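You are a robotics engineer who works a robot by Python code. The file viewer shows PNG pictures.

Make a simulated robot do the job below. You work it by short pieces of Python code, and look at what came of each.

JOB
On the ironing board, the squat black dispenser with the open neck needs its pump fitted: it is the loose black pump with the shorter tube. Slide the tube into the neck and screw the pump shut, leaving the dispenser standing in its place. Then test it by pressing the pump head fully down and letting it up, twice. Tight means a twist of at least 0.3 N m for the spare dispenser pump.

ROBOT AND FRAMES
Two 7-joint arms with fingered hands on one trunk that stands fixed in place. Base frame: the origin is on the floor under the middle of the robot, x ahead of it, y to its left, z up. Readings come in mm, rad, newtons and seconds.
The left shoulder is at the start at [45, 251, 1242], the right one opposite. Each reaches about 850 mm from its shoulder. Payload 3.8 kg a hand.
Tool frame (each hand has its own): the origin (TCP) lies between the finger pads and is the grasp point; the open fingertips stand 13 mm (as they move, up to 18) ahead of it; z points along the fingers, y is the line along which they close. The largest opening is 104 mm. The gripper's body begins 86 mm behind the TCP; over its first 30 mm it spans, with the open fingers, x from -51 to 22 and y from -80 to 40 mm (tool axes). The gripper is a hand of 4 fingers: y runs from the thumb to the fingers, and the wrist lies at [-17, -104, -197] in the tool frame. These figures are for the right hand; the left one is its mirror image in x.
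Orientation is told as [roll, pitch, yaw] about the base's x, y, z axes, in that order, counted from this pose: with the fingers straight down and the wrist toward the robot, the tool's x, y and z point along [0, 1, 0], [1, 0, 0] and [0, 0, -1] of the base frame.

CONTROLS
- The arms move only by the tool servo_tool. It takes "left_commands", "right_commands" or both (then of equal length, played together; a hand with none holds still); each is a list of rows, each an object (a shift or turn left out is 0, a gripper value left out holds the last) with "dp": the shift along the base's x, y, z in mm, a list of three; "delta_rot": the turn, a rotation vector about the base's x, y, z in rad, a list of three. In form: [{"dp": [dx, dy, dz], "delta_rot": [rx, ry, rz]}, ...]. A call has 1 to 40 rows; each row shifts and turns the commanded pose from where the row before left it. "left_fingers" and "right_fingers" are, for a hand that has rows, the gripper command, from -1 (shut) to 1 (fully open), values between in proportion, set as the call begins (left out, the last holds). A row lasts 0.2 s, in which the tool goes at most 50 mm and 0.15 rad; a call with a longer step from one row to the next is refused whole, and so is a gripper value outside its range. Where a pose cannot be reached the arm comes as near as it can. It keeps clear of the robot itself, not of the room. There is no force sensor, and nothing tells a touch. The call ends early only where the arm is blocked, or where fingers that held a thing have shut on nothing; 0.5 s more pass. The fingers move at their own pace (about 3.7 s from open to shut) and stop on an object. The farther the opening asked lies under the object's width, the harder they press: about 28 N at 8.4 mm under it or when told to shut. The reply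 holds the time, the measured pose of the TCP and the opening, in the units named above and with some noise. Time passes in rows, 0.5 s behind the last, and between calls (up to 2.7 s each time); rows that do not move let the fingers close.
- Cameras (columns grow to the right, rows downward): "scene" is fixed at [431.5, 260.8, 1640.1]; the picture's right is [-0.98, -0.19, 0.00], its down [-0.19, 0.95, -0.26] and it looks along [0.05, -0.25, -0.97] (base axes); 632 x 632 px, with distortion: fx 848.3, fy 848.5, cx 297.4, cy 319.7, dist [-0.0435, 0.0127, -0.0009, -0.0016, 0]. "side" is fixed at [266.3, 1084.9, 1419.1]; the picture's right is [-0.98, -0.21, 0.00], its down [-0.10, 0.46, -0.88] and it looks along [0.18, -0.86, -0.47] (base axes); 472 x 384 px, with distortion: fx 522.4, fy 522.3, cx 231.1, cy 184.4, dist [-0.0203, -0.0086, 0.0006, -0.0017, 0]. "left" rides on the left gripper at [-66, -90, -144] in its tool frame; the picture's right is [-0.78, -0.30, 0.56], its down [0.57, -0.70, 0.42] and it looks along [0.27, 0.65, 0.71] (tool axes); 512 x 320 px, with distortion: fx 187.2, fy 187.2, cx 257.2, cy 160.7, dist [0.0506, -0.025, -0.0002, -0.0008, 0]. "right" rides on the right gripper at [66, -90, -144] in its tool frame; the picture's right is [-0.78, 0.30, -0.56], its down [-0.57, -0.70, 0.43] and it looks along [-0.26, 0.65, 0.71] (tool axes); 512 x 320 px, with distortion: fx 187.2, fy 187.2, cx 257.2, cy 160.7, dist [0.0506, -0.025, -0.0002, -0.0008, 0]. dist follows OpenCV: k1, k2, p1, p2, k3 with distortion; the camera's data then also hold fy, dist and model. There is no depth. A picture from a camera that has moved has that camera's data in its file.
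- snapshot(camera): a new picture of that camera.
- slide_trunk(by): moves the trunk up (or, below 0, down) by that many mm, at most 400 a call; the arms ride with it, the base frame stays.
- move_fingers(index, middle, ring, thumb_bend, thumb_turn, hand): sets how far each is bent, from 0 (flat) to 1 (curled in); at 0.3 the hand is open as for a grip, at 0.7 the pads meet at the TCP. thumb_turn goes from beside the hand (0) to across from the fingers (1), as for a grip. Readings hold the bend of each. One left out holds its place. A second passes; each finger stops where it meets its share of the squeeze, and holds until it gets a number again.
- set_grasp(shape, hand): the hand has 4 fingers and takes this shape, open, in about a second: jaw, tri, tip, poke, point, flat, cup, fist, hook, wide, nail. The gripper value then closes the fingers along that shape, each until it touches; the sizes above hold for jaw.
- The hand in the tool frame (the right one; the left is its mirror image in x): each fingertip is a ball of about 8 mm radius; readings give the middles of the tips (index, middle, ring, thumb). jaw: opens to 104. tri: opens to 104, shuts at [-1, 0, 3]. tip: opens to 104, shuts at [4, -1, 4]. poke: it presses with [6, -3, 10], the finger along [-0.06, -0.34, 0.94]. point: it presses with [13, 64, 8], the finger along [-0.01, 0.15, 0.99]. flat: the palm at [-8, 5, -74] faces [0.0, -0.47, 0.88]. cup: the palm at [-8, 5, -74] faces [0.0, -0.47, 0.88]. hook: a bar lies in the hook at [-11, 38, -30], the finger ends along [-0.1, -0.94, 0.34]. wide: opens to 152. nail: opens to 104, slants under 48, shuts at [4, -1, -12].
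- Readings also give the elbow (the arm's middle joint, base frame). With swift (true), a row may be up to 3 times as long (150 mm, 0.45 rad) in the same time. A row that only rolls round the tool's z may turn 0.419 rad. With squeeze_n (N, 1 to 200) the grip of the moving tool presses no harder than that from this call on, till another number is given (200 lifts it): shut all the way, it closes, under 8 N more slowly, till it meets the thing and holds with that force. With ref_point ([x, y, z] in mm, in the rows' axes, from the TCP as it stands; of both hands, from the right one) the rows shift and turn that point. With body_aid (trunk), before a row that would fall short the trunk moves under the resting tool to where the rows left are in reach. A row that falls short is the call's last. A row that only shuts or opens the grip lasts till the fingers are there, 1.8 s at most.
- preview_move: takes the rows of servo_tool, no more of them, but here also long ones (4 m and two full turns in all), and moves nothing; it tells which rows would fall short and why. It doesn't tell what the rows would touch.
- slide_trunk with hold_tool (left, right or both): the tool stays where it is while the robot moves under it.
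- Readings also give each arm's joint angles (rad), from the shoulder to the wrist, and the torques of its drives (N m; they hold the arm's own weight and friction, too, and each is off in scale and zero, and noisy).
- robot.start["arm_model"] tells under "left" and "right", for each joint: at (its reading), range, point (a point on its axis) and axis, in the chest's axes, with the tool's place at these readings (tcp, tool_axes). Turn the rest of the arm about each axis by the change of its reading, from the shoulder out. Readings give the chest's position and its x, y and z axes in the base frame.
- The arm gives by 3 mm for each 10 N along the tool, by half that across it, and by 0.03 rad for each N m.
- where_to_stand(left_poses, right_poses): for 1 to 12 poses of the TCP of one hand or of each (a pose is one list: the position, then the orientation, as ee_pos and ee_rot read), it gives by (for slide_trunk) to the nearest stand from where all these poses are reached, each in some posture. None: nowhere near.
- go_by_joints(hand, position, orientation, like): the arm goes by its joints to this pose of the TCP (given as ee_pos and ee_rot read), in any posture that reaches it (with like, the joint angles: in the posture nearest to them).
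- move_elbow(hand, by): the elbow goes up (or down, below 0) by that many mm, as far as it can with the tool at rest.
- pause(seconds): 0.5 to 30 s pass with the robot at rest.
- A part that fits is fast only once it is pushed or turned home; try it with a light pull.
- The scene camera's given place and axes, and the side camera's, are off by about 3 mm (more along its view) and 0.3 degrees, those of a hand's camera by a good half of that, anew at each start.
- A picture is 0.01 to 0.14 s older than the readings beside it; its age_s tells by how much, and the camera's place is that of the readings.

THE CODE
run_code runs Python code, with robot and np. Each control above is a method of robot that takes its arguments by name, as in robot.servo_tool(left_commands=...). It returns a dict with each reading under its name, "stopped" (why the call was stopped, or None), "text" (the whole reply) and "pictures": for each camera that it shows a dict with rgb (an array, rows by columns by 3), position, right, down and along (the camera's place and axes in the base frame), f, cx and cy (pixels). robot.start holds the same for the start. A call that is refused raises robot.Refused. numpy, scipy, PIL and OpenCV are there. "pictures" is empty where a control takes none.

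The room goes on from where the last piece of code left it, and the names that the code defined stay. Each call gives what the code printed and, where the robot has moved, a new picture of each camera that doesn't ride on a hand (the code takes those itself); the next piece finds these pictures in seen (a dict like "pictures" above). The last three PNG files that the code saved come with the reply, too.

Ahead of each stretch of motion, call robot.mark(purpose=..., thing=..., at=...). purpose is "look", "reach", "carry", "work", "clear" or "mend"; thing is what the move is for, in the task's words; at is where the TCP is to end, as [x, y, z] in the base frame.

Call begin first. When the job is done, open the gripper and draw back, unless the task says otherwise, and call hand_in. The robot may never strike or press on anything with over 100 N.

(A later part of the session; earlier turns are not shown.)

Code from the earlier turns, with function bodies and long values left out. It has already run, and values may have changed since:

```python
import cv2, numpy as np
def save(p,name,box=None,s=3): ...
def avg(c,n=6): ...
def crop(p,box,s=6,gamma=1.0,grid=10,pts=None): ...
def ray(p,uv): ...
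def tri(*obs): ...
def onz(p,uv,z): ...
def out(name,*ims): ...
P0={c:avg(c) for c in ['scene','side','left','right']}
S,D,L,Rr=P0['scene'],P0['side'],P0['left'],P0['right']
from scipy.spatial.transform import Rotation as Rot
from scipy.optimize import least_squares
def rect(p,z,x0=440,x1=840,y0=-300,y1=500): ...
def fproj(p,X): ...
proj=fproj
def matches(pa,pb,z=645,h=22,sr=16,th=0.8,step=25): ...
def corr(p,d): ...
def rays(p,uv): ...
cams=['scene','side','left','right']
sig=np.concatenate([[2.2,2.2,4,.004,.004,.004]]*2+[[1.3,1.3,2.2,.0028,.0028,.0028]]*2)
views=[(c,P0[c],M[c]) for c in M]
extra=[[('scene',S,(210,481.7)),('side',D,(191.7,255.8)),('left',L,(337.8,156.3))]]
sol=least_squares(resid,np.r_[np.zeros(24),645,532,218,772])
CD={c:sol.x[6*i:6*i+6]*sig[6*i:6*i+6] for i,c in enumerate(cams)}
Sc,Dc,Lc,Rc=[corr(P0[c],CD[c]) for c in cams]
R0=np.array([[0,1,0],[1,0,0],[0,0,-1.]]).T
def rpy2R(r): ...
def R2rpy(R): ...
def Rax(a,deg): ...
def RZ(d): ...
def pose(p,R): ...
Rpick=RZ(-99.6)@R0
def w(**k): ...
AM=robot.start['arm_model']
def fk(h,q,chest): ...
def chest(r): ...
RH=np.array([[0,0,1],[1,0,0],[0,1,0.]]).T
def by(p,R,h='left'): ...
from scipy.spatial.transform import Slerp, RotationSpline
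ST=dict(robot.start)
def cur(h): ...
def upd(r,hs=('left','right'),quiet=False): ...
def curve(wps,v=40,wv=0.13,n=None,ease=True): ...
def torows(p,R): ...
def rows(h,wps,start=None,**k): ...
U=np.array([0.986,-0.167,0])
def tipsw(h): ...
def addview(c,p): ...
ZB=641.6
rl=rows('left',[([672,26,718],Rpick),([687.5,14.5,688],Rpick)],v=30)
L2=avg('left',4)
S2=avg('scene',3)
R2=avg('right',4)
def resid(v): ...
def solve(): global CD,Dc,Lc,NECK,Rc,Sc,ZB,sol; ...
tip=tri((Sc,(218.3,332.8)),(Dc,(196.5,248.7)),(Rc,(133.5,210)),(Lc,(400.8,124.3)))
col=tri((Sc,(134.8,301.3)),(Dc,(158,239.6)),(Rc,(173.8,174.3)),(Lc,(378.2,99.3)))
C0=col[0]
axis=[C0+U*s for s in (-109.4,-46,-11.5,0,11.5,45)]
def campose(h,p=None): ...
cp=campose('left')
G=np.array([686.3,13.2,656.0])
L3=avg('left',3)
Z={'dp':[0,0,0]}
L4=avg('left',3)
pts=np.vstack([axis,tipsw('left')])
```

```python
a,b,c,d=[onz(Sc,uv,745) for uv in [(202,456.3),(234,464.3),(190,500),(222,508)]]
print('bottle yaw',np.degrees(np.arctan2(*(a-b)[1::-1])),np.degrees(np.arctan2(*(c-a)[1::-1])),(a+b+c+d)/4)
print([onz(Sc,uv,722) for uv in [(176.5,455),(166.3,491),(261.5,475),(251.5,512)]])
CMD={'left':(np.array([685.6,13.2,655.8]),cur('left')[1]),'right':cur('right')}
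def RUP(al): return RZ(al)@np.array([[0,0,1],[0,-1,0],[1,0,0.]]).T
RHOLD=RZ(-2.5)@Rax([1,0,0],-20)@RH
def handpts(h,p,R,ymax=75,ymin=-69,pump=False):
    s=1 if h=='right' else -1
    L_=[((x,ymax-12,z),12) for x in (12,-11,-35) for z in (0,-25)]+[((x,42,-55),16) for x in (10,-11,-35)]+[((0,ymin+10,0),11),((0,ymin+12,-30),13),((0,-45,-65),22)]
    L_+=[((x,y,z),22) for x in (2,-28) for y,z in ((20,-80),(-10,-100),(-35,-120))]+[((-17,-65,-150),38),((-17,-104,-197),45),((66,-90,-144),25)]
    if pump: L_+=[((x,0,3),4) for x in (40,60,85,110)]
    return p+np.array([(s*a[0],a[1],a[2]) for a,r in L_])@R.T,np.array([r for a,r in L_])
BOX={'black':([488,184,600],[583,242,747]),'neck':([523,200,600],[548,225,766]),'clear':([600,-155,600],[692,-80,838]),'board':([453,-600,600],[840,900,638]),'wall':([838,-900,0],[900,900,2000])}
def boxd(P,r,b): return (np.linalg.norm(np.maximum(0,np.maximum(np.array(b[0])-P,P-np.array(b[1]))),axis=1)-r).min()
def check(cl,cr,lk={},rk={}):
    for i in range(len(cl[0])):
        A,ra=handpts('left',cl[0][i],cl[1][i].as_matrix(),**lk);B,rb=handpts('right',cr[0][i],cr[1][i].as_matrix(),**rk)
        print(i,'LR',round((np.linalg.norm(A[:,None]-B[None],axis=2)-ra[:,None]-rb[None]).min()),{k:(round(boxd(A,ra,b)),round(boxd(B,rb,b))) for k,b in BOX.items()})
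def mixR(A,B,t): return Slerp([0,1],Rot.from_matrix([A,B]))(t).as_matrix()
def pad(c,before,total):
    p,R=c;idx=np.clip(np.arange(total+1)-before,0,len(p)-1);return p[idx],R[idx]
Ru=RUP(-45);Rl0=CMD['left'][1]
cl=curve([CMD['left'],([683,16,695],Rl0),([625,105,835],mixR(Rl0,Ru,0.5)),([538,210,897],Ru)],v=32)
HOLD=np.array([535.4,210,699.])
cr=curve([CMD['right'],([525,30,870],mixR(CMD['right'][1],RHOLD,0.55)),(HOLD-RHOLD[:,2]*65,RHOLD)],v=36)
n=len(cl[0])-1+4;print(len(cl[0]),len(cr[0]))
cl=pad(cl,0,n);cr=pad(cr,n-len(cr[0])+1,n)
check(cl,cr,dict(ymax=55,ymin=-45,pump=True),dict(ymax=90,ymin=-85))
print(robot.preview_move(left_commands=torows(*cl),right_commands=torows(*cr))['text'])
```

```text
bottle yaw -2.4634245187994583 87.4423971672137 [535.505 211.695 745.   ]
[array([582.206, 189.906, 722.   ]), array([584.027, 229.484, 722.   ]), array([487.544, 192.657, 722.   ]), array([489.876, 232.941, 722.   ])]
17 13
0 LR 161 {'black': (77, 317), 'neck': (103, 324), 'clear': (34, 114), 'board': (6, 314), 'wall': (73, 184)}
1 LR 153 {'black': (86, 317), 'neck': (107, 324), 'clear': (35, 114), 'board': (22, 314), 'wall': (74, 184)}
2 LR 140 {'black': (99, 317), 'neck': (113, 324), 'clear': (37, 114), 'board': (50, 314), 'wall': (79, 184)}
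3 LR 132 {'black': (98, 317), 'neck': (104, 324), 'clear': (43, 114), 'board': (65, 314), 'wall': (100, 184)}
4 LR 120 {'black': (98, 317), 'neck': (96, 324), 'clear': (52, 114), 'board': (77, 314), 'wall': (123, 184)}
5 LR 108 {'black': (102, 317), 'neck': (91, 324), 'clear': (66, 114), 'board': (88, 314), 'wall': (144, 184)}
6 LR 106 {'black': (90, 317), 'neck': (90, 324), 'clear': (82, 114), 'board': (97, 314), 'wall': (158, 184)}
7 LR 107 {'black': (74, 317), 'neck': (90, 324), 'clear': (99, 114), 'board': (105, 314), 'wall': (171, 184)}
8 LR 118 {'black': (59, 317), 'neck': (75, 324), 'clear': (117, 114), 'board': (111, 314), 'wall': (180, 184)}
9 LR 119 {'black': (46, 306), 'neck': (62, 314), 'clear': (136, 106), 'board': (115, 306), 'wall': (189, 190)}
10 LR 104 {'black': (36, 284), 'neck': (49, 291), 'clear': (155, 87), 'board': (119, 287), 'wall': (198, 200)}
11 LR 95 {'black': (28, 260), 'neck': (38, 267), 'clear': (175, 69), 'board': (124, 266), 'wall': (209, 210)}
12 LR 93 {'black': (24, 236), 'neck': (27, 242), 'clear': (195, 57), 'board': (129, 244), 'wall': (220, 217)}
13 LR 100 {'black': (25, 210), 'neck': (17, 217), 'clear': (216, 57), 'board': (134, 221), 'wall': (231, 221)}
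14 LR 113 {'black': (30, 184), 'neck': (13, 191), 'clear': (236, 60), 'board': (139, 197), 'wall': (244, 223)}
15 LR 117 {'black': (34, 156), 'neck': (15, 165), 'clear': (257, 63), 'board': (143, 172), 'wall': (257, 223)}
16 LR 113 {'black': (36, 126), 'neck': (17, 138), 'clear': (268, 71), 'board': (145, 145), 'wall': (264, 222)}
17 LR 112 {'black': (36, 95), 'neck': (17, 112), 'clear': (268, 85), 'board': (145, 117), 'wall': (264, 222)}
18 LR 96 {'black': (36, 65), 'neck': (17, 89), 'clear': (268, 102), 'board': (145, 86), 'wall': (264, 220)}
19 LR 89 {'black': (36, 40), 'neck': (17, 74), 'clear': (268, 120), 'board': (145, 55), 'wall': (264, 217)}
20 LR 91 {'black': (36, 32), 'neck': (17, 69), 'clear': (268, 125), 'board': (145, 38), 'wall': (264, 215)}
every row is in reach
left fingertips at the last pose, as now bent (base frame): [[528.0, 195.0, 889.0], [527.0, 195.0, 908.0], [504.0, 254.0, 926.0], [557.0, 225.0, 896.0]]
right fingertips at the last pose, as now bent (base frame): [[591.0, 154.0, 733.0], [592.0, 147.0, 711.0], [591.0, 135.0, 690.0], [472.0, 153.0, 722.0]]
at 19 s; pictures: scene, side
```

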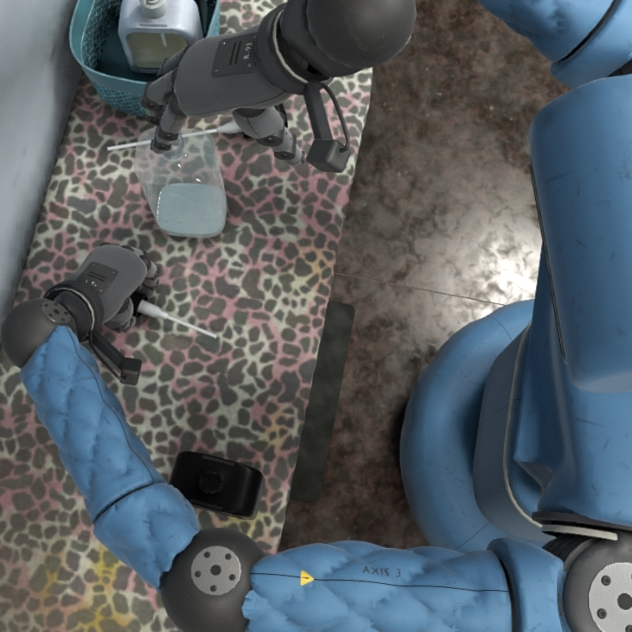

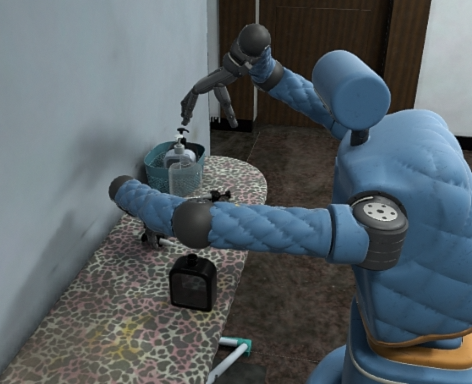

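```python
def simq(h,c,q=None,ch=None,show=2):
    q=np.array(ST[h+'_joint angles'] if q is None else q,float);ch=ch or chest(ST);rg=np.array(AM[h]['range'])
    for i in range(len(c[0])):
        for it in range(12):
            p,R,pts,ax=fk(h,q,ch)
            e=np.r_[(c[0][i]-p)/300,(c[1][i]*Rot.from_matrix(R).inv()).as_rotvec()]
            J=np.vstack([np.cross(ax,p-pts).T/300,ax.T])
            q=np.clip(q+0.5*J.T@np.linalg.solve(J@J.T+1e-4*np.eye(6),e),rg[:,0],rg[:,1])
        if i%show==0 or i==len(c[0])-1: print(i,q.round(2),'el',pts[3].round(),'wr',pts[5].round(),'err',round(np.linalg.norm(e),3))
    return q
ql=simq('left',cl);qr=simq('right',cr)
print('check of first move');simq('left',curve([(np.array(robot.start['left_ee_pos']),R0),([595,90,1100],Rpick)]),robot.start['left_joint angles'],chest(robot.start),50)
N=np.array([535.4,212.5,0])
print('insert, then top-down')
q2=simq('left',curve([([538,210,897],Ru),(N+[0,0,772],Ru),(N+[0,0,790],RZ(-90)@R0),(N+[0,0,770],RZ(60)@R0),(N+[0,0,765],RZ(-60)@R0),(N+[0,0,765],RZ(-170)@R0)]),ql,show=3)
```

```text
0 [ 2.06  0.25 -1.88  1.06  2.39 -1.03 -1.19] el [493. 300. 910.] wr [720. 114. 852.] err 0.0
2 [ 2.14  0.29 -1.86  1.13  2.4  -1.05 -1.15] el [488. 312. 935.] wr [714. 119. 895.] err 0.0
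4 [ 2.22  0.48 -1.82  1.43  2.34 -0.9  -1.21] el [466. 373. 959.] wr [670. 156. 935.] err 0.0
6 [ 2.26  0.7  -1.76  1.68  2.28 -0.78 -1.31] el [430. 433. 964.] wr [624. 205. 961.] err 0.0
8 [ 2.24  0.91 -1.67  1.87  2.28 -0.71 -1.49] el [388. 484. 950.] wr [581. 257. 971.] err 0.0
10 [ 2.15  1.1  -1.54  2.01  2.36 -0.66 -1.76] el [344. 521. 925.] wr [545. 304. 966.] err 0.0
12 [ 2.    1.27 -1.39  2.1   2.56 -0.65 -2.16] el [296. 547. 903.] wr [514. 349. 954.] err 0.0
14 [ 1.81  1.43 -1.26  2.15  2.86 -0.71 -2.67] el [246. 563. 893.] wr [488. 392. 934.] err 0.019
16 [ 1.63  1.54 -1.14  2.14  2.86 -0.83 -3.  ] el [213. 569. 895.] wr [475. 426. 915.] err 0.251
18 [ 1.53  1.54 -1.04  2.14  2.86 -0.83 -3.  ] el [213. 569. 894.] wr [475. 426. 915.] err 0.247
20 [ 1.43  1.53 -0.94  2.14  2.86 -0.83 -3.  ] el [213. 569. 892.] wr [475. 426. 915.] err 0.243
0 [ 2.33  0.36 -1.07  1.83  1.37 -2.01  1.35] el [ 462. -343. 1012.] wr [ 459.  -84. 1161.] err 0.004
2 [ 2.33  0.36 -1.08  1.83  1.37 -2.01  1.35] el [ 461. -343. 1013.] wr [ 459.  -84. 1161.] err 0.0
4 [ 2.33  0.36 -1.08  1.83  1.37 -2.01  1.35] el [ 461. -344. 1013.] wr [ 459.  -84. 1161.] err 0.0
6 [ 2.33  0.36 -1.08  1.83  1.37 -2.01  1.35] el [ 461. -344. 1013.] wr [ 459.  -84. 1161.] err 0.0
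8 [ 2.33  0.36 -1.08  1.83  1.37 -2.01  1.35] el [ 461. -344. 1013.] wr [ 459.  -84. 1161.] err 0.0
10 [ 2.24  0.39 -1.02  1.97  1.36 -1.91  1.54] el [ 468. -353.  986.] wr [ 442.  -94. 1133.] err 0.0
12 [ 2.08  0.42 -1.    2.16  1.25 -1.76  1.77] el [ 475. -362.  940.] wr [ 424. -103. 1080.] err 0.0
14 [ 1.89  0.43 -1.04  2.3   1.01 -1.59  1.96] el [ 476. -365.  881.] wr [ 416. -102. 1011.] err 0.0
16 [ 1.69  0.41 -1.15  2.34  0.68 -1.43  2.09] el [ 470. -356.  817.] wr [415. -87. 934.] err 0.0
18 [ 1.45  0.36 -1.27  2.28  0.29 -1.21  2.19] el [ 445. -341.  743.] wr [416. -62. 846.] err 0.0
20 [ 1.25  0.31 -1.32  2.14  0.01 -0.98  2.27] el [ 413. -324.  690.] wr [420. -37. 773.] err 0.0
check of first move
0 [ 0.32  0.93 -0.01  2.51  0.85 -1.79  0.72] el [ 122.  510. 1061.] wr [ 282.  331. 1239.] err 0.0
15 [ 1.41  0.14 -0.65  0.84  1.38 -1.78 -1.13] el [ 363.  280. 1192.] wr [ 629.  190. 1296.] err 0.0
insert, then top-down
0 [ 1.38  1.53 -0.88  2.14  2.86 -0.83 -3.  ] el [213. 569. 892.] wr [475. 426. 915.] err 0.24
3 [ 0.83  1.52 -0.71  2.12  2.86 -0.81 -3.  ] el [208. 569. 873.] wr [463. 430. 800.] err 0.38
6 [ 0.48  1.48 -0.23  2.2   2.84 -0.69 -2.86] el [204. 569. 863.] wr [458. 413. 832.] err 0.0
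9 [ 0.85  1.45 -0.4   2.25  2.34 -0.72 -1.95] el [219. 567. 862.] wr [460. 391. 889.] err 0.0
12 [ 1.23  1.27 -0.56  2.21  2.   -1.05 -1.22] el [272. 551. 838.] wr [482. 363. 940.] err 0.0
15 [ 1.5   1.08 -0.7   2.08  1.92 -1.37 -0.79] el [333. 523. 837.] wr [520. 335. 975.] err 0.0
18 [ 1.61  1.01 -0.79  2.01  1.88 -1.49 -0.45] el [357. 510. 846.] wr [539. 318. 986.] err 0.0
21 [ 1.61  1.1  -0.81  2.17  1.69 -1.37 -0.03] el [335. 525. 855.] wr [499. 312. 985.] err 0.0
24 [ 1.64  1.12 -0.84  2.31  1.45 -1.4   0.46] el [330. 529. 861.] wr [464. 290. 982.] err 0.0
27 [ 1.69  1.06 -0.9   2.41  1.23 -1.59  0.94] el [349. 518. 862.] wr [440. 258. 978.] err 0.0
30 [ 1.75  0.93 -0.98  2.44  1.11 -1.88  1.38] el [383. 492. 862.] wr [430. 218. 974.] err 0.0
33 [ 1.95  0.83 -1.23  2.4   1.15 -2.01  1.85] el [412. 467. 895.] wr [435. 178. 970.] err 0.069
36 [ 2.25  0.73 -1.59  2.29  1.37 -2.01  2.33] el [425. 440. 963.] wr [455. 143. 967.] err 0.042
39 [ 2.33  0.74 -1.67  2.31  1.38 -1.96  2.31] el [418. 443. 979.] wr [453. 147. 966.] err 0.0
42 [ 2.33  0.88 -1.66  2.41  1.24 -1.76  1.91] el [389. 478. 970.] wr [434. 183. 964.] err 0.0
45 [ 2.31  1.04 -1.64  2.45  1.19 -1.51  1.48] el [352. 512. 954.] wr [430. 223. 963.] err 0.0
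48 [ 2.28  1.17 -1.63  2.41  1.28 -1.24  0.99] el [319. 534. 939.] wr [442. 262. 962.] err 0.0
51 [ 2.25  1.23 -1.62  2.31  1.52 -1.06  0.43] el [304. 542. 930.] wr [467. 294. 962.] err 0.0
54 [ 2.2   1.21 -1.59  2.17  1.83 -1.03 -0.16] el [311. 540. 926.] wr [503. 313. 961.] err 0.0
57 [ 2.15  1.14 -1.55  2.01  2.08 -1.16 -0.66] el [334. 528. 923.] wr [543. 318. 961.] err 0.0
60 [ 2.11  1.02 -1.52  1.86  2.23 -1.36 -1.05] el [365. 508. 920.] wr [583. 307. 961.] err 0.0
63 [ 2.08  0.9  -1.5   1.73  2.29 -1.59 -1.37] el [396. 482. 920.] wr [615. 282. 961.] err 0.0
66 [ 2.07  0.78 -1.49  1.64  2.29 -1.8  -1.66] el [422. 453. 920.] wr [635. 247. 961.] err 0.0
69 [ 2.07  0.69 -1.49  1.6   2.26 -1.96 -1.88] el [439. 431. 921.] wr [641. 214. 961.] err 0.0
at 19 s; pictures: none, as the robot has not moved
```

```python
def ik_el(h,p,R,ez,q0):
    ch=chest(ST)
    def f(q):
        a,B,pts,ax=fk(h,q,ch)
        return np.r_[(a-p)/100,Rot.from_matrix(B@R.T).as_rotvec()*3,(pts[3][2]-ez)/300,1e-3*(q-q0)]
    s=least_squares(f,q0);return s.x,fk(h,s.x,ch)[2][3],s.cost
for al in [-20,-35,-50,-70]:
  for z in [897,772]:
    for ez in [760,830,900,980]:
        q,e,c=ik_el('left',N+[0,0,z],RUP(al),ez,np.array([1.8,1.3,-1.3,2.1,2.8,-.8,-2.9]))
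        print(al,z,ez,q.round(2),e.round(),round(c,4))
```

```text
-20 897 760 [ 0.33  1.1   0.4   2.51  1.87 -0.58 -1.87] [189. 541. 760.] 0.0
-20 897 830 [ 3.12  1.82 -2.51  2.51  2.16 -0.34 -2.13] [169. 565. 830.] 0.0
-20 897 900 [ 1.96  1.71 -1.47  2.51  3.   -0.2  -2.93] [159. 571. 900.] 0.0
-20 897 980 [ 0.89  1.87 -0.53  2.51  7.23  0.32 -7.12] [159. 560. 980.] 0.0
-20 772 760 [-0.05  1.11  0.24  2.43  2.28 -0.36 -2.73] [137. 539. 760.] 0.0
-20 772 830 [ 2.89  1.79 -2.83  2.43  3.17 -0.24 -3.57] [156. 564. 830.] 0.0
-20 772 900 [ 1.03  1.64 -1.09  2.43  4.02 -0.37 -4.39] [187. 571. 900.] 0.0
-20 772 980 [ 0.03  1.92 -0.25  2.43  4.4  -0.67 -4.71] [238. 554. 980.] 0.0
-35 897 760 [ 0.49  1.1   0.27  2.3   2.35 -0.81 -2.32] [212. 539. 760.] 0.0
-35 897 830 [ 6.56  1.34 -5.95  2.3   2.69 -0.65 -2.65] [192. 564. 830.] 0.0
-35 897 900 [ 1.9   1.63 -1.42  2.3   3.13 -0.59 -3.07] [183. 572. 900.] 0.0
-35 897 980 [ 3.77  1.29 -3.44  2.3   3.62 -0.66 -3.54] [184. 561. 980.] 0.0
-35 772 760 [ 0.16  1.13  0.13  2.23  2.56 -0.72 -2.93] [167. 542. 760.] 0.0
-35 772 830 [ 0.08  1.38  0.06  2.23  2.97 -0.62 -3.33] [181. 565. 830.] 0.0
-35 772 900 [ 6.3   1.62 -6.3   2.23  3.44 -0.64 -3.77] [207. 570. 900.] 0.0
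-35 772 980 [ 3.06  1.21 -3.25  2.23  3.9  -0.81 -4.2 ] [252. 551. 980.] 0.0
-50 897 760 [ 0.76  1.07  0.03  2.08  2.55 -1.1  -2.49] [253. 531. 760.] 0.0
-50 897 830 [ 0.82  1.32 -0.2   2.08  2.84 -0.98 -2.78] [233. 559. 830.] 0.0
-50 897 900 [ 2.08  1.5  -1.61  2.08  3.14 -0.94 -3.09] [224. 568. 900.] 0.0
-50 897 980 [ 3.29  1.29 -3.    2.08  3.49 -0.99 -3.43] [226. 556. 980.] 0.0
-50 772 760 [ 0.49  1.14 -0.13  2.02  2.65 -1.06 -2.98] [212. 539. 760.] 0.0
-50 772 830 [ 0.76  1.37 -0.57  2.02  2.95 -0.97 -3.28] [223. 561. 830.] 0.0
-50 772 900 [ 2.3   1.42 -2.27  2.02  3.28 -0.96 -3.6 ] [246. 564. 900.] 0.0
-50 772 980 [ 2.83  1.14 -3.01  2.02  3.66 -1.07 -3.97] [287. 539. 980.] 0.0
-70 897 760 [ 1.09  0.93 -0.24  1.79  2.66 -1.5  -2.55] [320. 503. 760.] 0.0
-70 897 830 [ 1.35  1.18 -0.7   1.79  2.91 -1.4  -2.83] [300. 539. 830.] 0.0
-70 897 900 [ 2.01  1.29 -1.55  1.79  3.15 -1.37 -3.1 ] [291. 549. 900.] 0.0
-70 897 980 [ 2.76  1.16 -2.49  1.79  3.42 -1.41 -3.39] [294. 537. 980.] 0.0
-70 772 760 [ 0.94  1.05 -0.51  1.73  2.7  -1.48 -3.  ] [282. 521. 760.] 0.0
-70 772 830 [ 1.39  1.22 -1.15  1.73  2.95 -1.39 -3.26] [291. 542. 830.] 0.0
-70 772 900 [ 2.12  1.21 -2.07  1.73  3.21 -1.38 -3.53] [311. 541. 900.] 0.0
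-70 772 980 [ 2.58  0.96 -2.79  1.73  3.54 -1.46 -3.87] [349. 507. 980.] 0.0
at 19 s; pictures: none, as the robot has not moved
```

```python
Ru=RUP(-33)
cl=curve([CMD['left'],([683,16,695],Rl0),([625,105,840],mixR(Rl0,Ru,0.5)),([535,212,899],Ru)],v=32)
cr=curve([CMD['right'],([525,30,870],mixR(CMD['right'][1],RHOLD,0.55)),(HOLD-RHOLD[:,2]*60,RHOLD)],v=36)
n=len(cl[0])-1+3
cl=pad(cl,0,n);cr=pad(cr,n-len(cr[0])+1,n)
print(robot.preview_move(left_commands=torows(*cl)+[{'dp':[0,0,-20]}]*7,right_commands=torows(*cr)+[{'dp':list(RHOLD[:,2]*60/7)}]*7)['text'])
for dz in [0,60,100,140]:
    q,e,c=ik_el('right',*CMD['right'],1012+dz,np.array(ST['right_joint angles']))
    print(dz,q.round(2),e.round())
    q=simq('right',cr,q,show=99);simq('right',curve([(cr[0][-1],RHOLD),(HOLD,RHOLD)]),q,show=99)
check(cl,cr,dict(ymax=55,ymin=-45,pump=True),dict(ymax=90,ymin=-85))
```

```text
every row is in reach
left fingertips at the last pose, as now bent (base frame): [[529.0, 195.0, 750.0], [527.0, 195.0, 769.0], [493.0, 248.0, 788.0], [551.0, 231.0, 758.0]]
right fingertips at the last pose, as now bent (base frame): [[594.0, 215.0, 711.0], [595.0, 208.0, 689.0], [594.0, 196.0, 667.0], [475.0, 214.0, 700.0]]
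0 [ 2.33  0.36 -1.07  1.83  1.37 -2.01  1.35] [ 461. -343. 1012.]
0 [ 2.33  0.36 -1.08  1.83  1.37 -2.01  1.35] el [ 461. -343. 1012.] wr [ 459.  -84. 1161.] err 0.001
18 [ 1.26  0.3  -1.33  2.12  0.   -0.98  2.28] el [ 413. -320.  689.] wr [420. -32. 771.] err 0.0
0 [ 1.26  0.3  -1.33  2.12  0.   -0.98  2.28] el [ 413. -320.  689.] wr [420. -32. 771.] err 0.0
3 [ 1.23  0.13 -1.36  1.94 -0.08 -0.95  2.29] el [ 412. -266.  678.] wr [423.  24. 750.] err 0.0
60 [ 2.59  0.45 -1.4   1.83  1.58 -1.73  1.38] [ 420. -367. 1072.]
0 [ 2.59  0.45 -1.4   1.83  1.58 -1.73  1.38] el [ 420. -367. 1072.] wr [ 459.  -84. 1161.] err 0.0
18 [ 1.55  0.33 -1.6   2.12 -0.06 -0.99  2.65] el [ 458. -329.  762.] wr [420. -32. 771.] err 0.0
0 [ 1.55  0.33 -1.6   2.12 -0.06 -0.99  2.65] el [ 458. -329.  762.] wr [420. -32. 771.] err 0.0
3 [ 1.51  0.15 -1.62  1.94 -0.1  -0.98  2.66] el [ 460. -273.  746.] wr [423.  24. 750.] err 0.0
100 [ 2.79  0.46 -1.64  1.83  1.71 -1.54  1.36] [ 384. -369. 1112.]
0 [ 2.79  0.46 -1.64  1.83  1.71 -1.54  1.36] el [ 384. -369. 1112.] wr [ 459.  -84. 1161.] err 0.0
18 [ 1.74  0.3  -1.78  2.12 -0.09 -1.    2.88] el [ 478. -323.  813.] wr [420. -32. 771.] err 0.0
0 [ 1.74  0.3  -1.78  2.12 -0.09 -1.    2.88] el [ 478. -323.  813.] wr [420. -32. 771.] err 0.0
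3 [ 1.69  0.13 -1.78  1.94 -0.11 -1.    2.89] el [ 480. -266.  795.] wr [423.  24. 750.] err 0.0
140 [ 3.01  0.42 -1.91  1.83  1.87 -1.33  1.32] [ 341. -358. 1152.]
0 [ 2.97  0.43 -1.86  1.83  1.84 -1.36  1.33] el [ 351. -361. 1144.] wr [ 463.  -84. 1157.] err 0.021
18 [ 1.85  0.28 -1.87  2.12 -0.1  -1.01  3.  ] el [ 486. -315.  842.] wr [420. -32. 771.] err 0.005
0 [ 1.84  0.28 -1.87  2.12 -0.1  -1.01  3.  ] el [ 486. -315.  841.] wr [420. -32. 771.] err 0.0
3 [ 1.78  0.11 -1.86  1.94 -0.11 -1.01  3.  ] el [ 488. -259.  821.] wr [423.  24. 750.] err 0.0
0 LR 161 {'black': (77, 317), 'neck': (103, 324), 'clear': (34, 114), 'board': (6, 314), 'wall': (73, 184)}
1 LR 153 {'black': (86, 317), 'neck': (107, 324), 'clear': (35, 114), 'board': (22, 314), 'wall': (74, 184)}
2 LR 138 {'black': (99, 317), 'neck': (113, 324), 'clear': (37, 114), 'board': (52, 314), 'wall': (81, 184)}
3 LR 129 {'black': (100, 317), 'neck': (104, 324), 'clear': (44, 114), 'board': (67, 314), 'wall': (106, 184)}
4 LR 114 {'black': (103, 317), 'neck': (98, 324), 'clear': (56, 114), 'board': (81, 314), 'wall': (133, 184)}
5 LR 103 {'black': (105, 317), 'neck': (95, 324), 'clear': (71, 114), 'board': (93, 314), 'wall': (146, 184)}
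6 LR 101 {'black': (88, 317), 'neck': (97, 324), 'clear': (88, 114), 'board': (104, 314), 'wall': (160, 184)}
7 LR 95 {'black': (71, 306), 'neck': (87, 314), 'clear': (107, 105), 'board': (112, 305), 'wall': (175, 190)}
8 LR 87 {'black': (57, 283), 'neck': (72, 290), 'clear': (127, 86), 'board': (118, 286), 'wall': (188, 201)}
9 LR 75 {'black': (45, 260), 'neck': (58, 266), 'clear': (147, 68), 'board': (122, 266), 'wall': (198, 210)}
10 LR 64 {'black': (35, 235), 'neck': (45, 241), 'clear': (166, 57), 'board': (127, 243), 'wall': (210, 217)}
11 LR 66 {'black': (29, 209), 'neck': (33, 216), 'clear': (187, 57), 'board': (132, 220), 'wall': (222, 221)}
12 LR 79 {'black': (28, 182), 'neck': (22, 190), 'clear': (208, 61), 'board': (137, 196), 'wall': (236, 223)}
13 LR 92 {'black': (32, 154), 'neck': (16, 163), 'clear': (230, 63), 'board': (141, 171), 'wall': (250, 223)}
14 LR 109 {'black': (36, 123), 'neck': (17, 136), 'clear': (252, 72), 'board': (145, 144), 'wall': (265, 222)}
15 LR 113 {'black': (38, 92), 'neck': (19, 109), 'clear': (263, 87), 'board': (147, 115), 'wall': (273, 221)}
16 LR 97 {'black': (38, 61), 'neck': (19, 87), 'clear': (263, 105), 'board': (147, 85), 'wall': (273, 220)}
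17 LR 91 {'black': (38, 36), 'neck': (19, 71), 'clear': (263, 123), 'board': (147, 53), 'wall': (273, 217)}
18 LR 93 {'black': (38, 29), 'neck': (19, 66), 'clear': (263, 127), 'board': (147, 37), 'wall': (273, 215)}
at 19 s; pictures: scene, side
```

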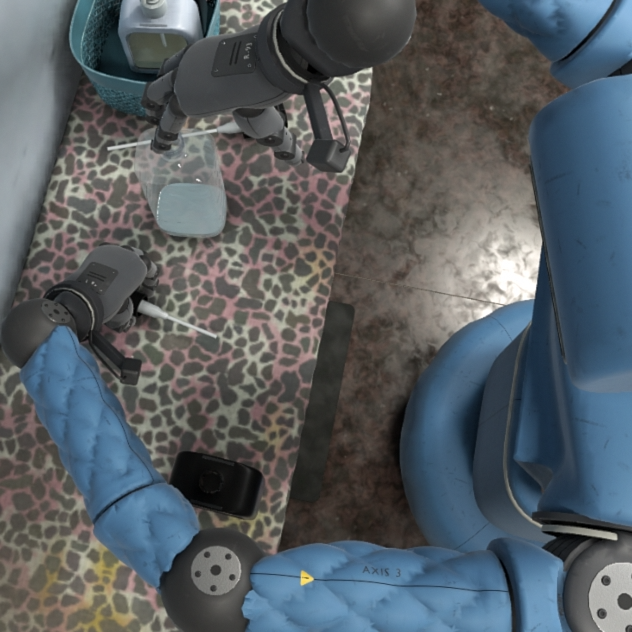

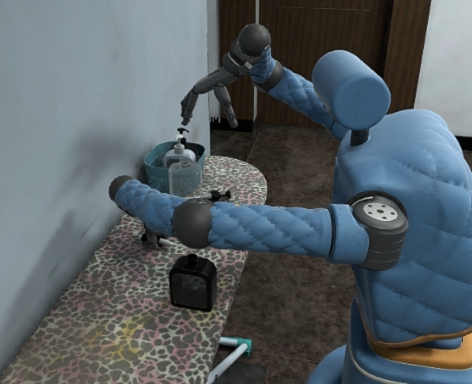

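```python
robot.mark(purpose='reach',thing='squat black dispenser (to steady it)',at=list(HOLD))
upd(robot.set_grasp(shape='wide',hand='right'),quiet=True)
upd(robot.move_elbow(hand='right',by=70),['right'])
cl=curve([CMD['left'],([683,16,695],Rl0),([625,105,840],mixR(Rl0,Ru,0.5)),([535,212,899],Ru)],v=32)
cr=curve([CMD['right'],([525,30,870],mixR(CMD['right'][1],RHOLD,0.6)),([530,115,775],RHOLD)],v=36)
n=len(cl[0])-1+2
cl=pad(cl,0,n);cr=pad(cr,n-len(cr[0])+1,n)
robot.mark(purpose='carry',thing='loose black pump with the shorter tube',at=[535,212,899])
r=upd(robot.servo_tool(left_commands=torows(*cl),right_commands=torows(*cr),right_fingers=0.7))
CMD['left']=(cl[0][-1],Ru);CMD['right']=(cr[0][-1],RHOLD)
print(r['chest position'])
def look(n=3,cs=cams): return {c:avg(c,n) for c in cs}
Q=look()
def cc(c): return corr(Q[c],CD[c])
out('a.png',crop(cc('left'),(0,0,512,320),2.5,0.7,0,pts=[NECK]))
out('b.png',crop(cc('right'),(0,0,512,320),2.5,0.7,0,pts=[NECK]))
```

```text
t 20.6 stopped None
right [563.4, -68.1, 963.0] [-0.002, 0.004, -0.002] w 151.6 q [2.623, 0.457, -1.424, 1.831, 1.599, -1.712, 1.374] 
   tq [13.5, 0.1, 5.99, -6.7, -0.67, 0.19, 0.22] el [410.1, -367.3, 1081.4] 
   tips [[14.6, 81.9, -14.8], [-11.1, 83.6, -12.5], [-37.5, 83.0, -16.3], [-0.1, -84.3, -13.4]] [0.14, 0.16, 0.13, 0.0, 0.96]
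t 26.7 stopped None
left [533.8, 213.5, 896.6] [1.57, -0.002, -2.14] w 24.3 q [0.59, 0.885, 0.323, 2.347, 2.086, -0.963, -2.061] 
   tq [7.18, 9.48, 5.6, 1.24, 0.36, 1.23, -0.04] el [233.4, 507.1, 707.9] 
   tips [[-7.5, 18.4, 4.1], [10.9, 19.3, 2.5], [29.6, -5.2, -63.4], [-0.7, -21.4, 2.7]] [0.63, 0.62, 1.0, 0.6, 1.0]
right [530.2, 117.3, 775.5] [1.221, 0.001, -0.045] w 128.2 q [1.667, 0.447, -1.517, 2.293, 0.124, -1.042, 2.606] 
   tq [14.57, -0.77, 7.02, 1.07, -0.75, 0.32, 0.04] el [457.9, -364.3, 801.3] 
   tips [[14.8, 71.4, -5.1], [-11.1, 72.9, -3.8], [-35.8, 71.9, -8.0], [-0.3, -72.8, -4.1]] [0.23, 0.23, 0.21, 0.0, 0.97]
[155.5, 1.2, 901.5]
at 27 s; pictures: scene, side, a.png, b.png
```

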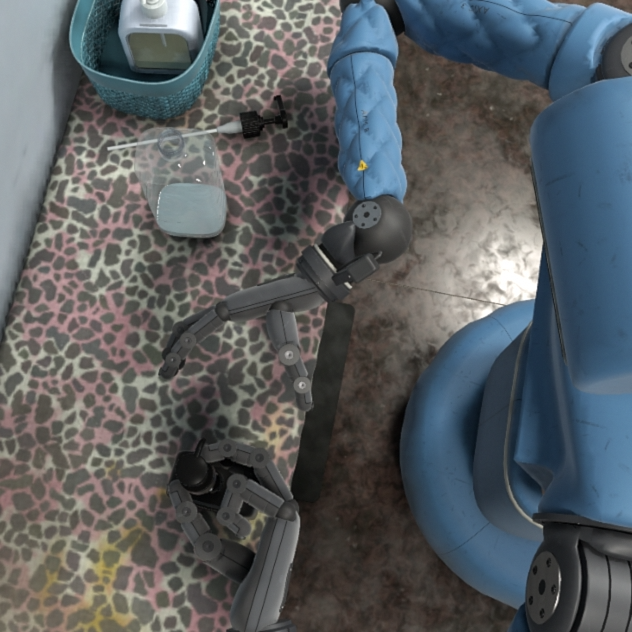

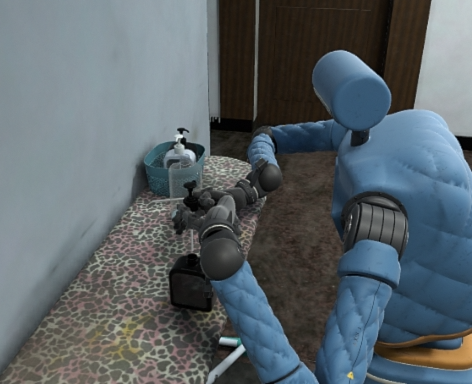

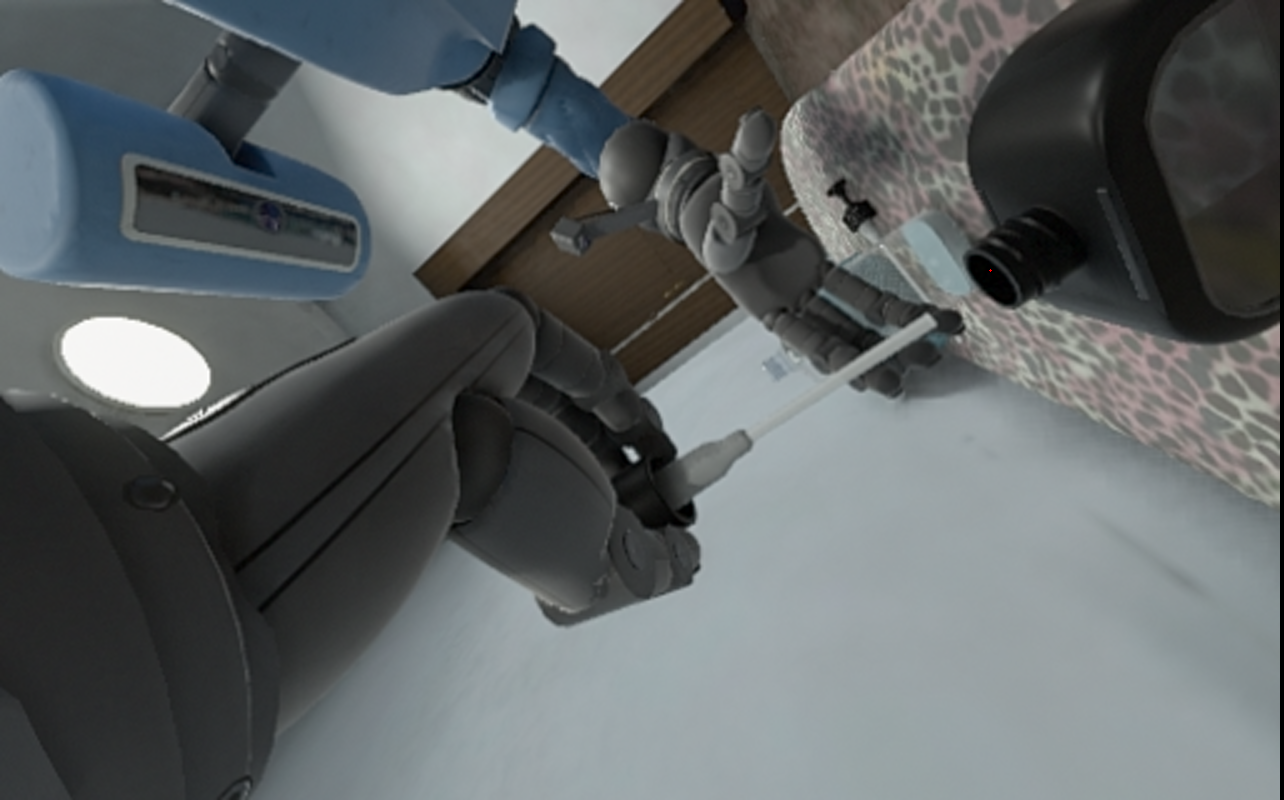

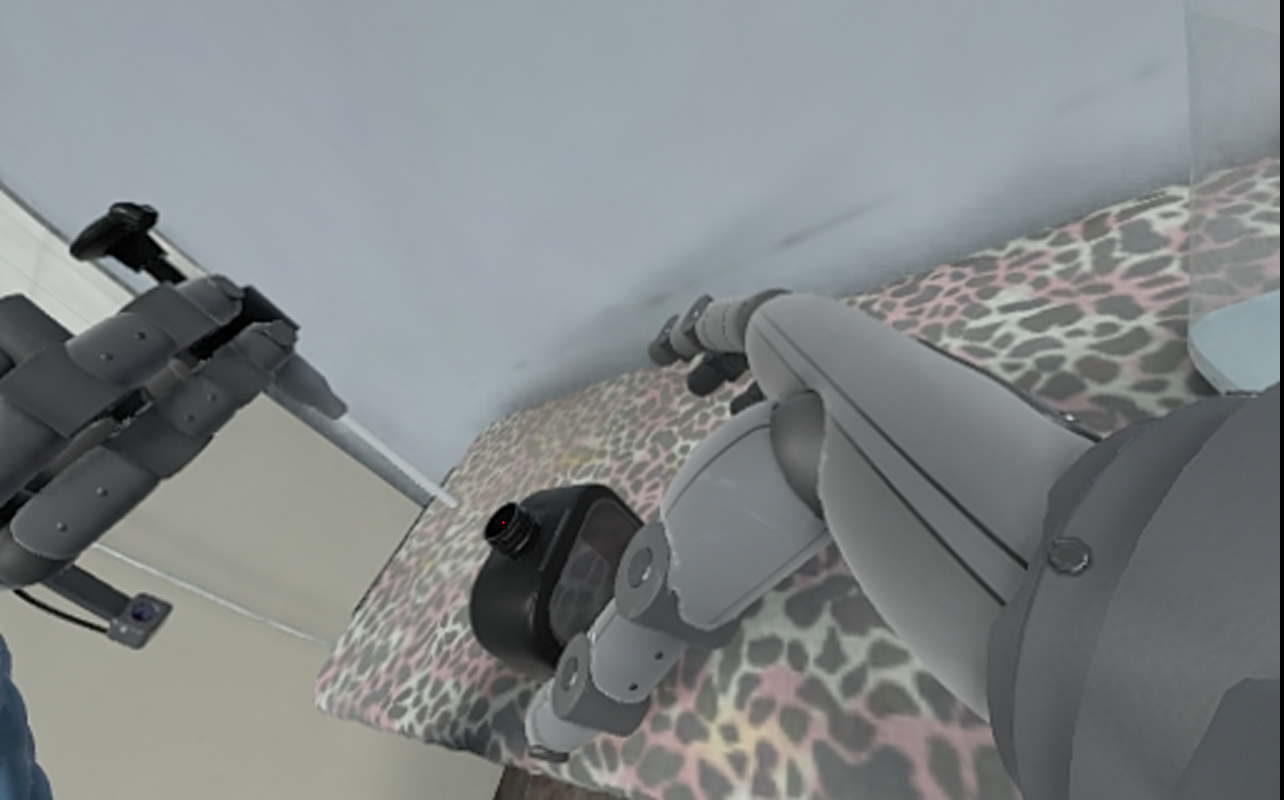

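```python
def go(h,wps,extra_rows=0,quiet=False,v=30,wv=0.13,n=None,ease=True,**k):
    c=curve([CMD[h]]+[(np.array(a,float),b) for a,b in wps],v=v,wv=wv,n=n,ease=ease)
    r=robot.servo_tool(**{h+'_commands':torows(*c)+[Z]*extra_rows},**k)
    upd(r,[h],quiet)
    CMD[h]=(c[0][-1],c[1][-1].as_matrix())
    if r['stopped']: print(r['text']); CMD[h]=cur(h)
    return r
Q1=Q
HOLD=np.array([535.8,210.5,697.])
simq('right',curve([CMD['right'],(HOLD-RHOLD[:,2]*45,RHOLD),(HOLD,RHOLD)]),show=99)
robot.mark(purpose='reach',thing='squat black dispenser (to steady it)',at=list(HOLD))
go('right',[(HOLD-RHOLD[:,2]*45,RHOLD),(HOLD,RHOLD)],v=25)
Q=look()
out('a.png',crop(cc('scene'),(130,380,320,560),5,0.6,20,pts=tipsw('right')))
out('b.png',crop(cc('right'),(90,120,330,320),4,0.7,20,pts=[NECK]),crop(cc('left'),(340,0,512,200),4,0.7,20,pts=[NECK]))
```

```text
0 [ 1.66  0.46 -1.52  2.28  0.12 -1.02  2.6 ] el [ 458. -366.  800.] wr [417. -71. 826.] err 0.0
5 [ 1.5   0.16 -1.6   1.93 -0.1  -0.97  2.64] el [ 455. -273.  742.] wr [423.  25. 748.] err 0.0
t 28.5 stopped None
right [534.3, 211.7, 697.7] [1.221, 0.001, -0.045] w 128.2 q [1.447, 0.155, -1.555, 1.948, -0.098, -0.983, 2.573] 
   tq [14.75, -2.92, 6.78, 3.37, -0.82, 0.26, 0.1] el [447.8, -272.7, 728.1] 
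   tips [[14.8, 71.4, -5.1], [-11.1, 72.9, -3.8], [-35.8, 71.9, -8.0], [-0.3, -72.8, -4.1]] [0.23, 0.23, 0.21, 0.0, 0.97]
at 28 s; pictures: scene, side, a.png, b.png
```

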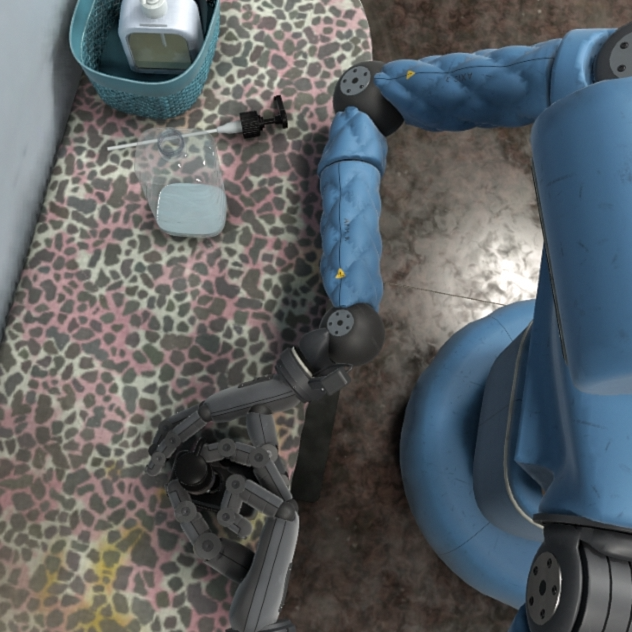

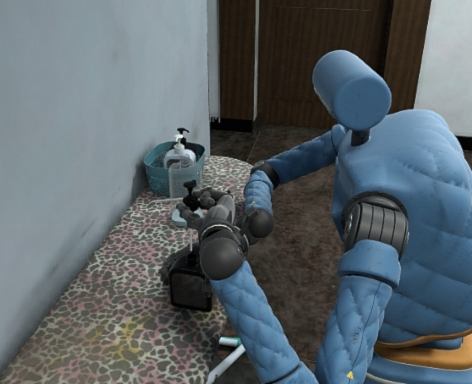

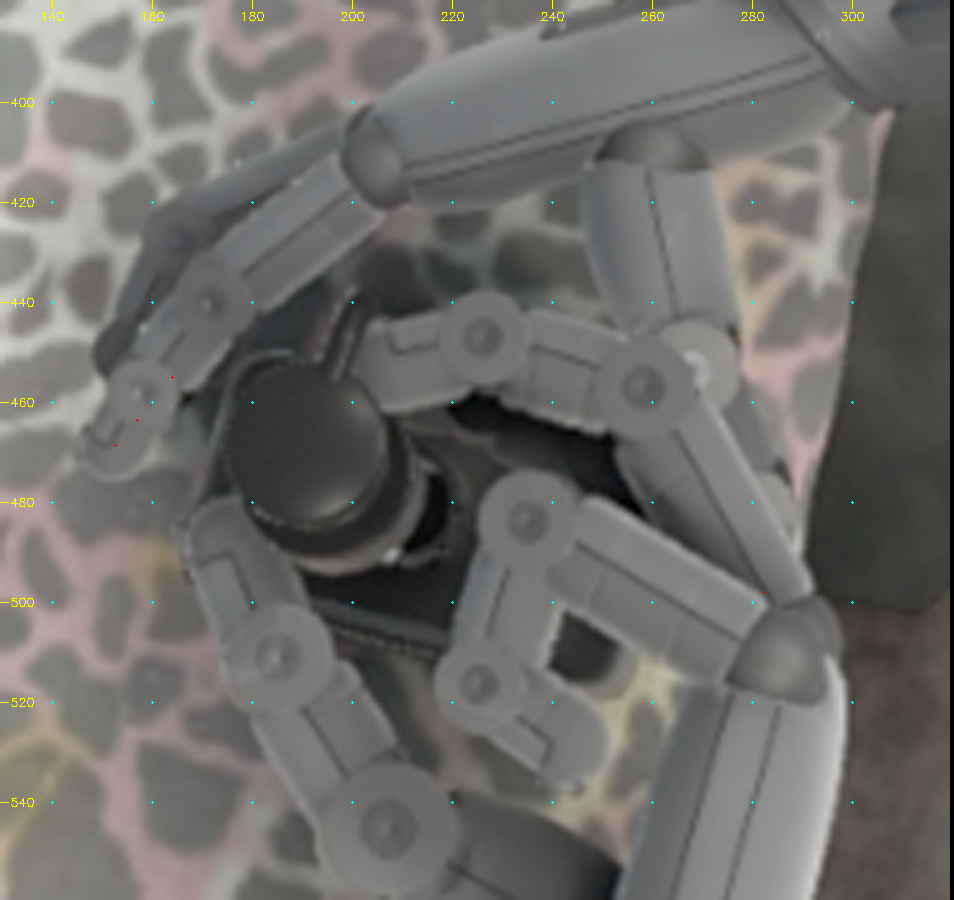

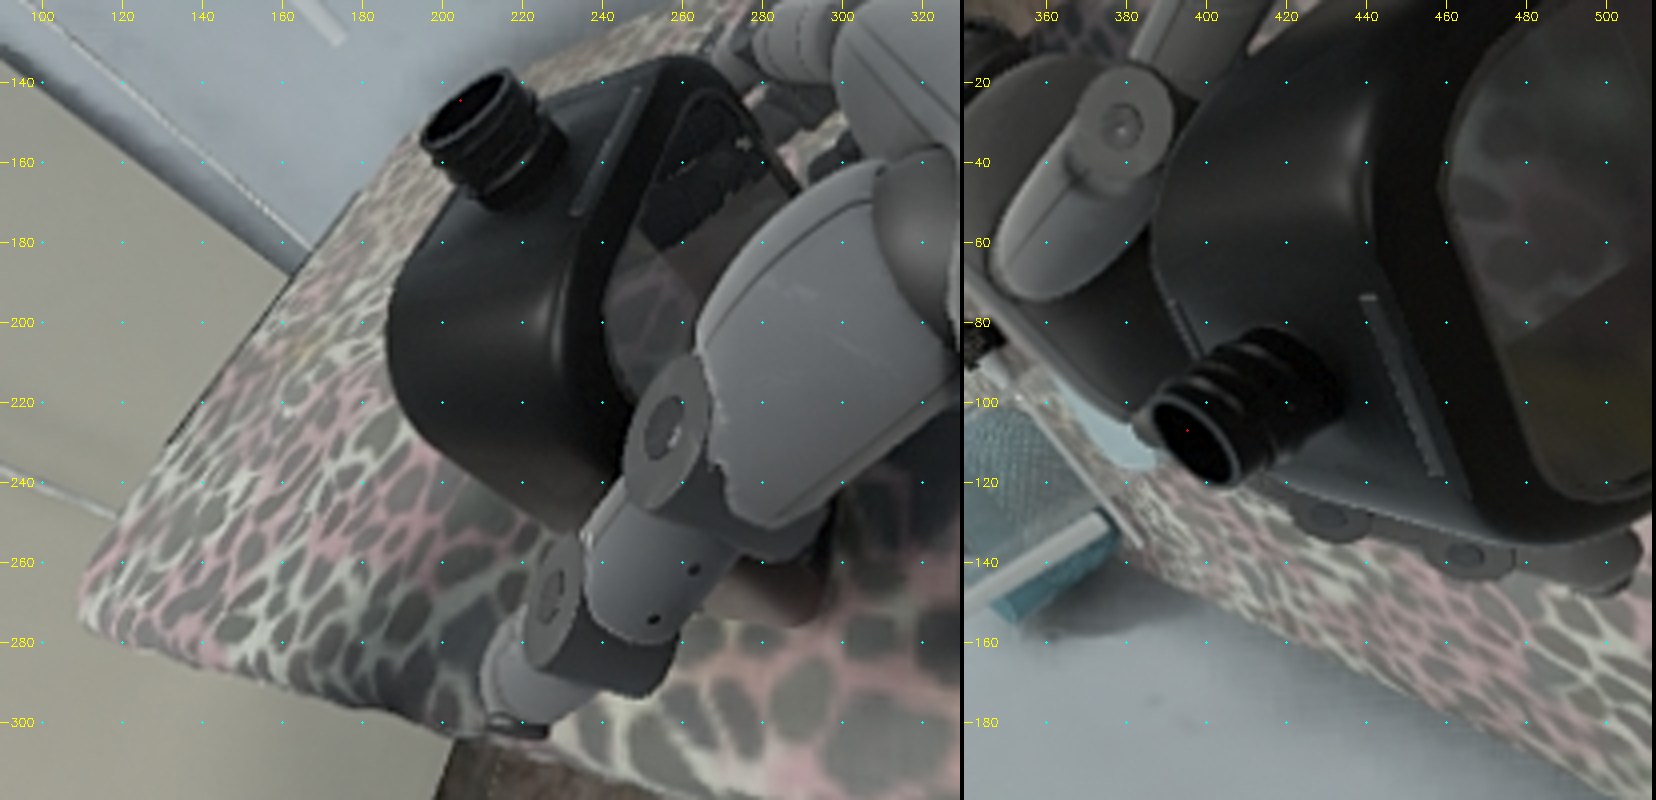

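```python
def ontool(p,uv,h,x):
    t,R=cur(h);o,d=ray(p,uv);o=(o-t)@R;d=d@R;return o+d*(x-o[0])/d[0]
for n_,uv in dict(mcp=(204,412),pip=(171.8,440.3),dip=(157.3,458.3)).items(): print(n_,ontool(cc('scene'),uv,'right',21))
t,R=cur('right')
for z in (715,690,668): print(z,(np.array([583,188,z])-t)@R,(np.array([585,231,z])-t)@R,(np.array([487,192,z])-t)@R)
print(tri((cc('right'),(206,146.5)),(cc('left'),(397,110)),(Sc,(210,481.7))),tri((cc('right'),(206,146.5)),(cc('left'),(397,110))))
print('tip',tri((cc('right'),(174.5,129.5)),(cc('left'),(372.5,127.5))))
Q2=Q
```

```text
mcp [ 21.     29.06  -81.254]
pip [ 21.     56.417 -42.626]
dip [ 21.     67.634 -19.404]
715 [  8.936  49.7   -26.13 ] [23.688 49.763 14.31 ] [  8.735 -46.383 -26.4  ]
690 [-14.55   49.725 -17.562] [ 0.202 49.788 22.877] [-14.751 -46.358 -17.832]
668 [-35.218  49.747 -10.023] [-20.466  49.81   30.417] [-35.419 -46.336 -10.293]
(array([536.3, 213.2, 763.7]), [1.3, 1.9, 0.9]) (array([536.9, 213.7, 763.6]), [1.5, 1.5])
tip (array([533.8, 222.9, 786.6]), [1.1, 1.1])
at 28 s; pictures: none, as the robot has not moved
```

```python
go('right',[(HOLD-RHOLD[:,2]*8+[1.5,0,-1],RHOLD)],extra_rows=6,n=1,right_fingers=-1,squeeze_n=16)
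Q=look()
out('a.png',crop(cc('right'),(60,20,330,320),4,0.7,20,pts=[NECK]))
out('b.png',crop(cc('left'),(230,60,470,240),6,0.7,20,pts=[NECK]))
print(ST['left_ee_pos'],ST['left_fingertips'])
```

```text
t 30.3 stopped None
right [536.8, 203.5, 701.4] [1.221, 0.001, -0.045] w 110.9 q [1.449, 0.18, -1.548, 1.969, -0.089, -0.976, 2.566] 
   tq [14.29, -2.9, 6.77, 3.42, -0.76, 0.37, 0.03] el [446.5, -281.6, 733.3] 
   tips [[12.4, 54.6, 5.1], [-11.4, 48.6, 4.3], [-34.8, 46.0, 0.1], [-0.2, -73.4, -4.9]] [0.34, 0.39, 0.4, 0.05, 0.97]
[534.2, 213.6, 896.9] [[-7.8, 17.8, 4.5], [11.5, 18.6, 4.0], [29.6, -4.1, -64.3], [0.2, -21.9, 3.0]]
at 30 s; pictures: scene, side, a.png, b.png
```

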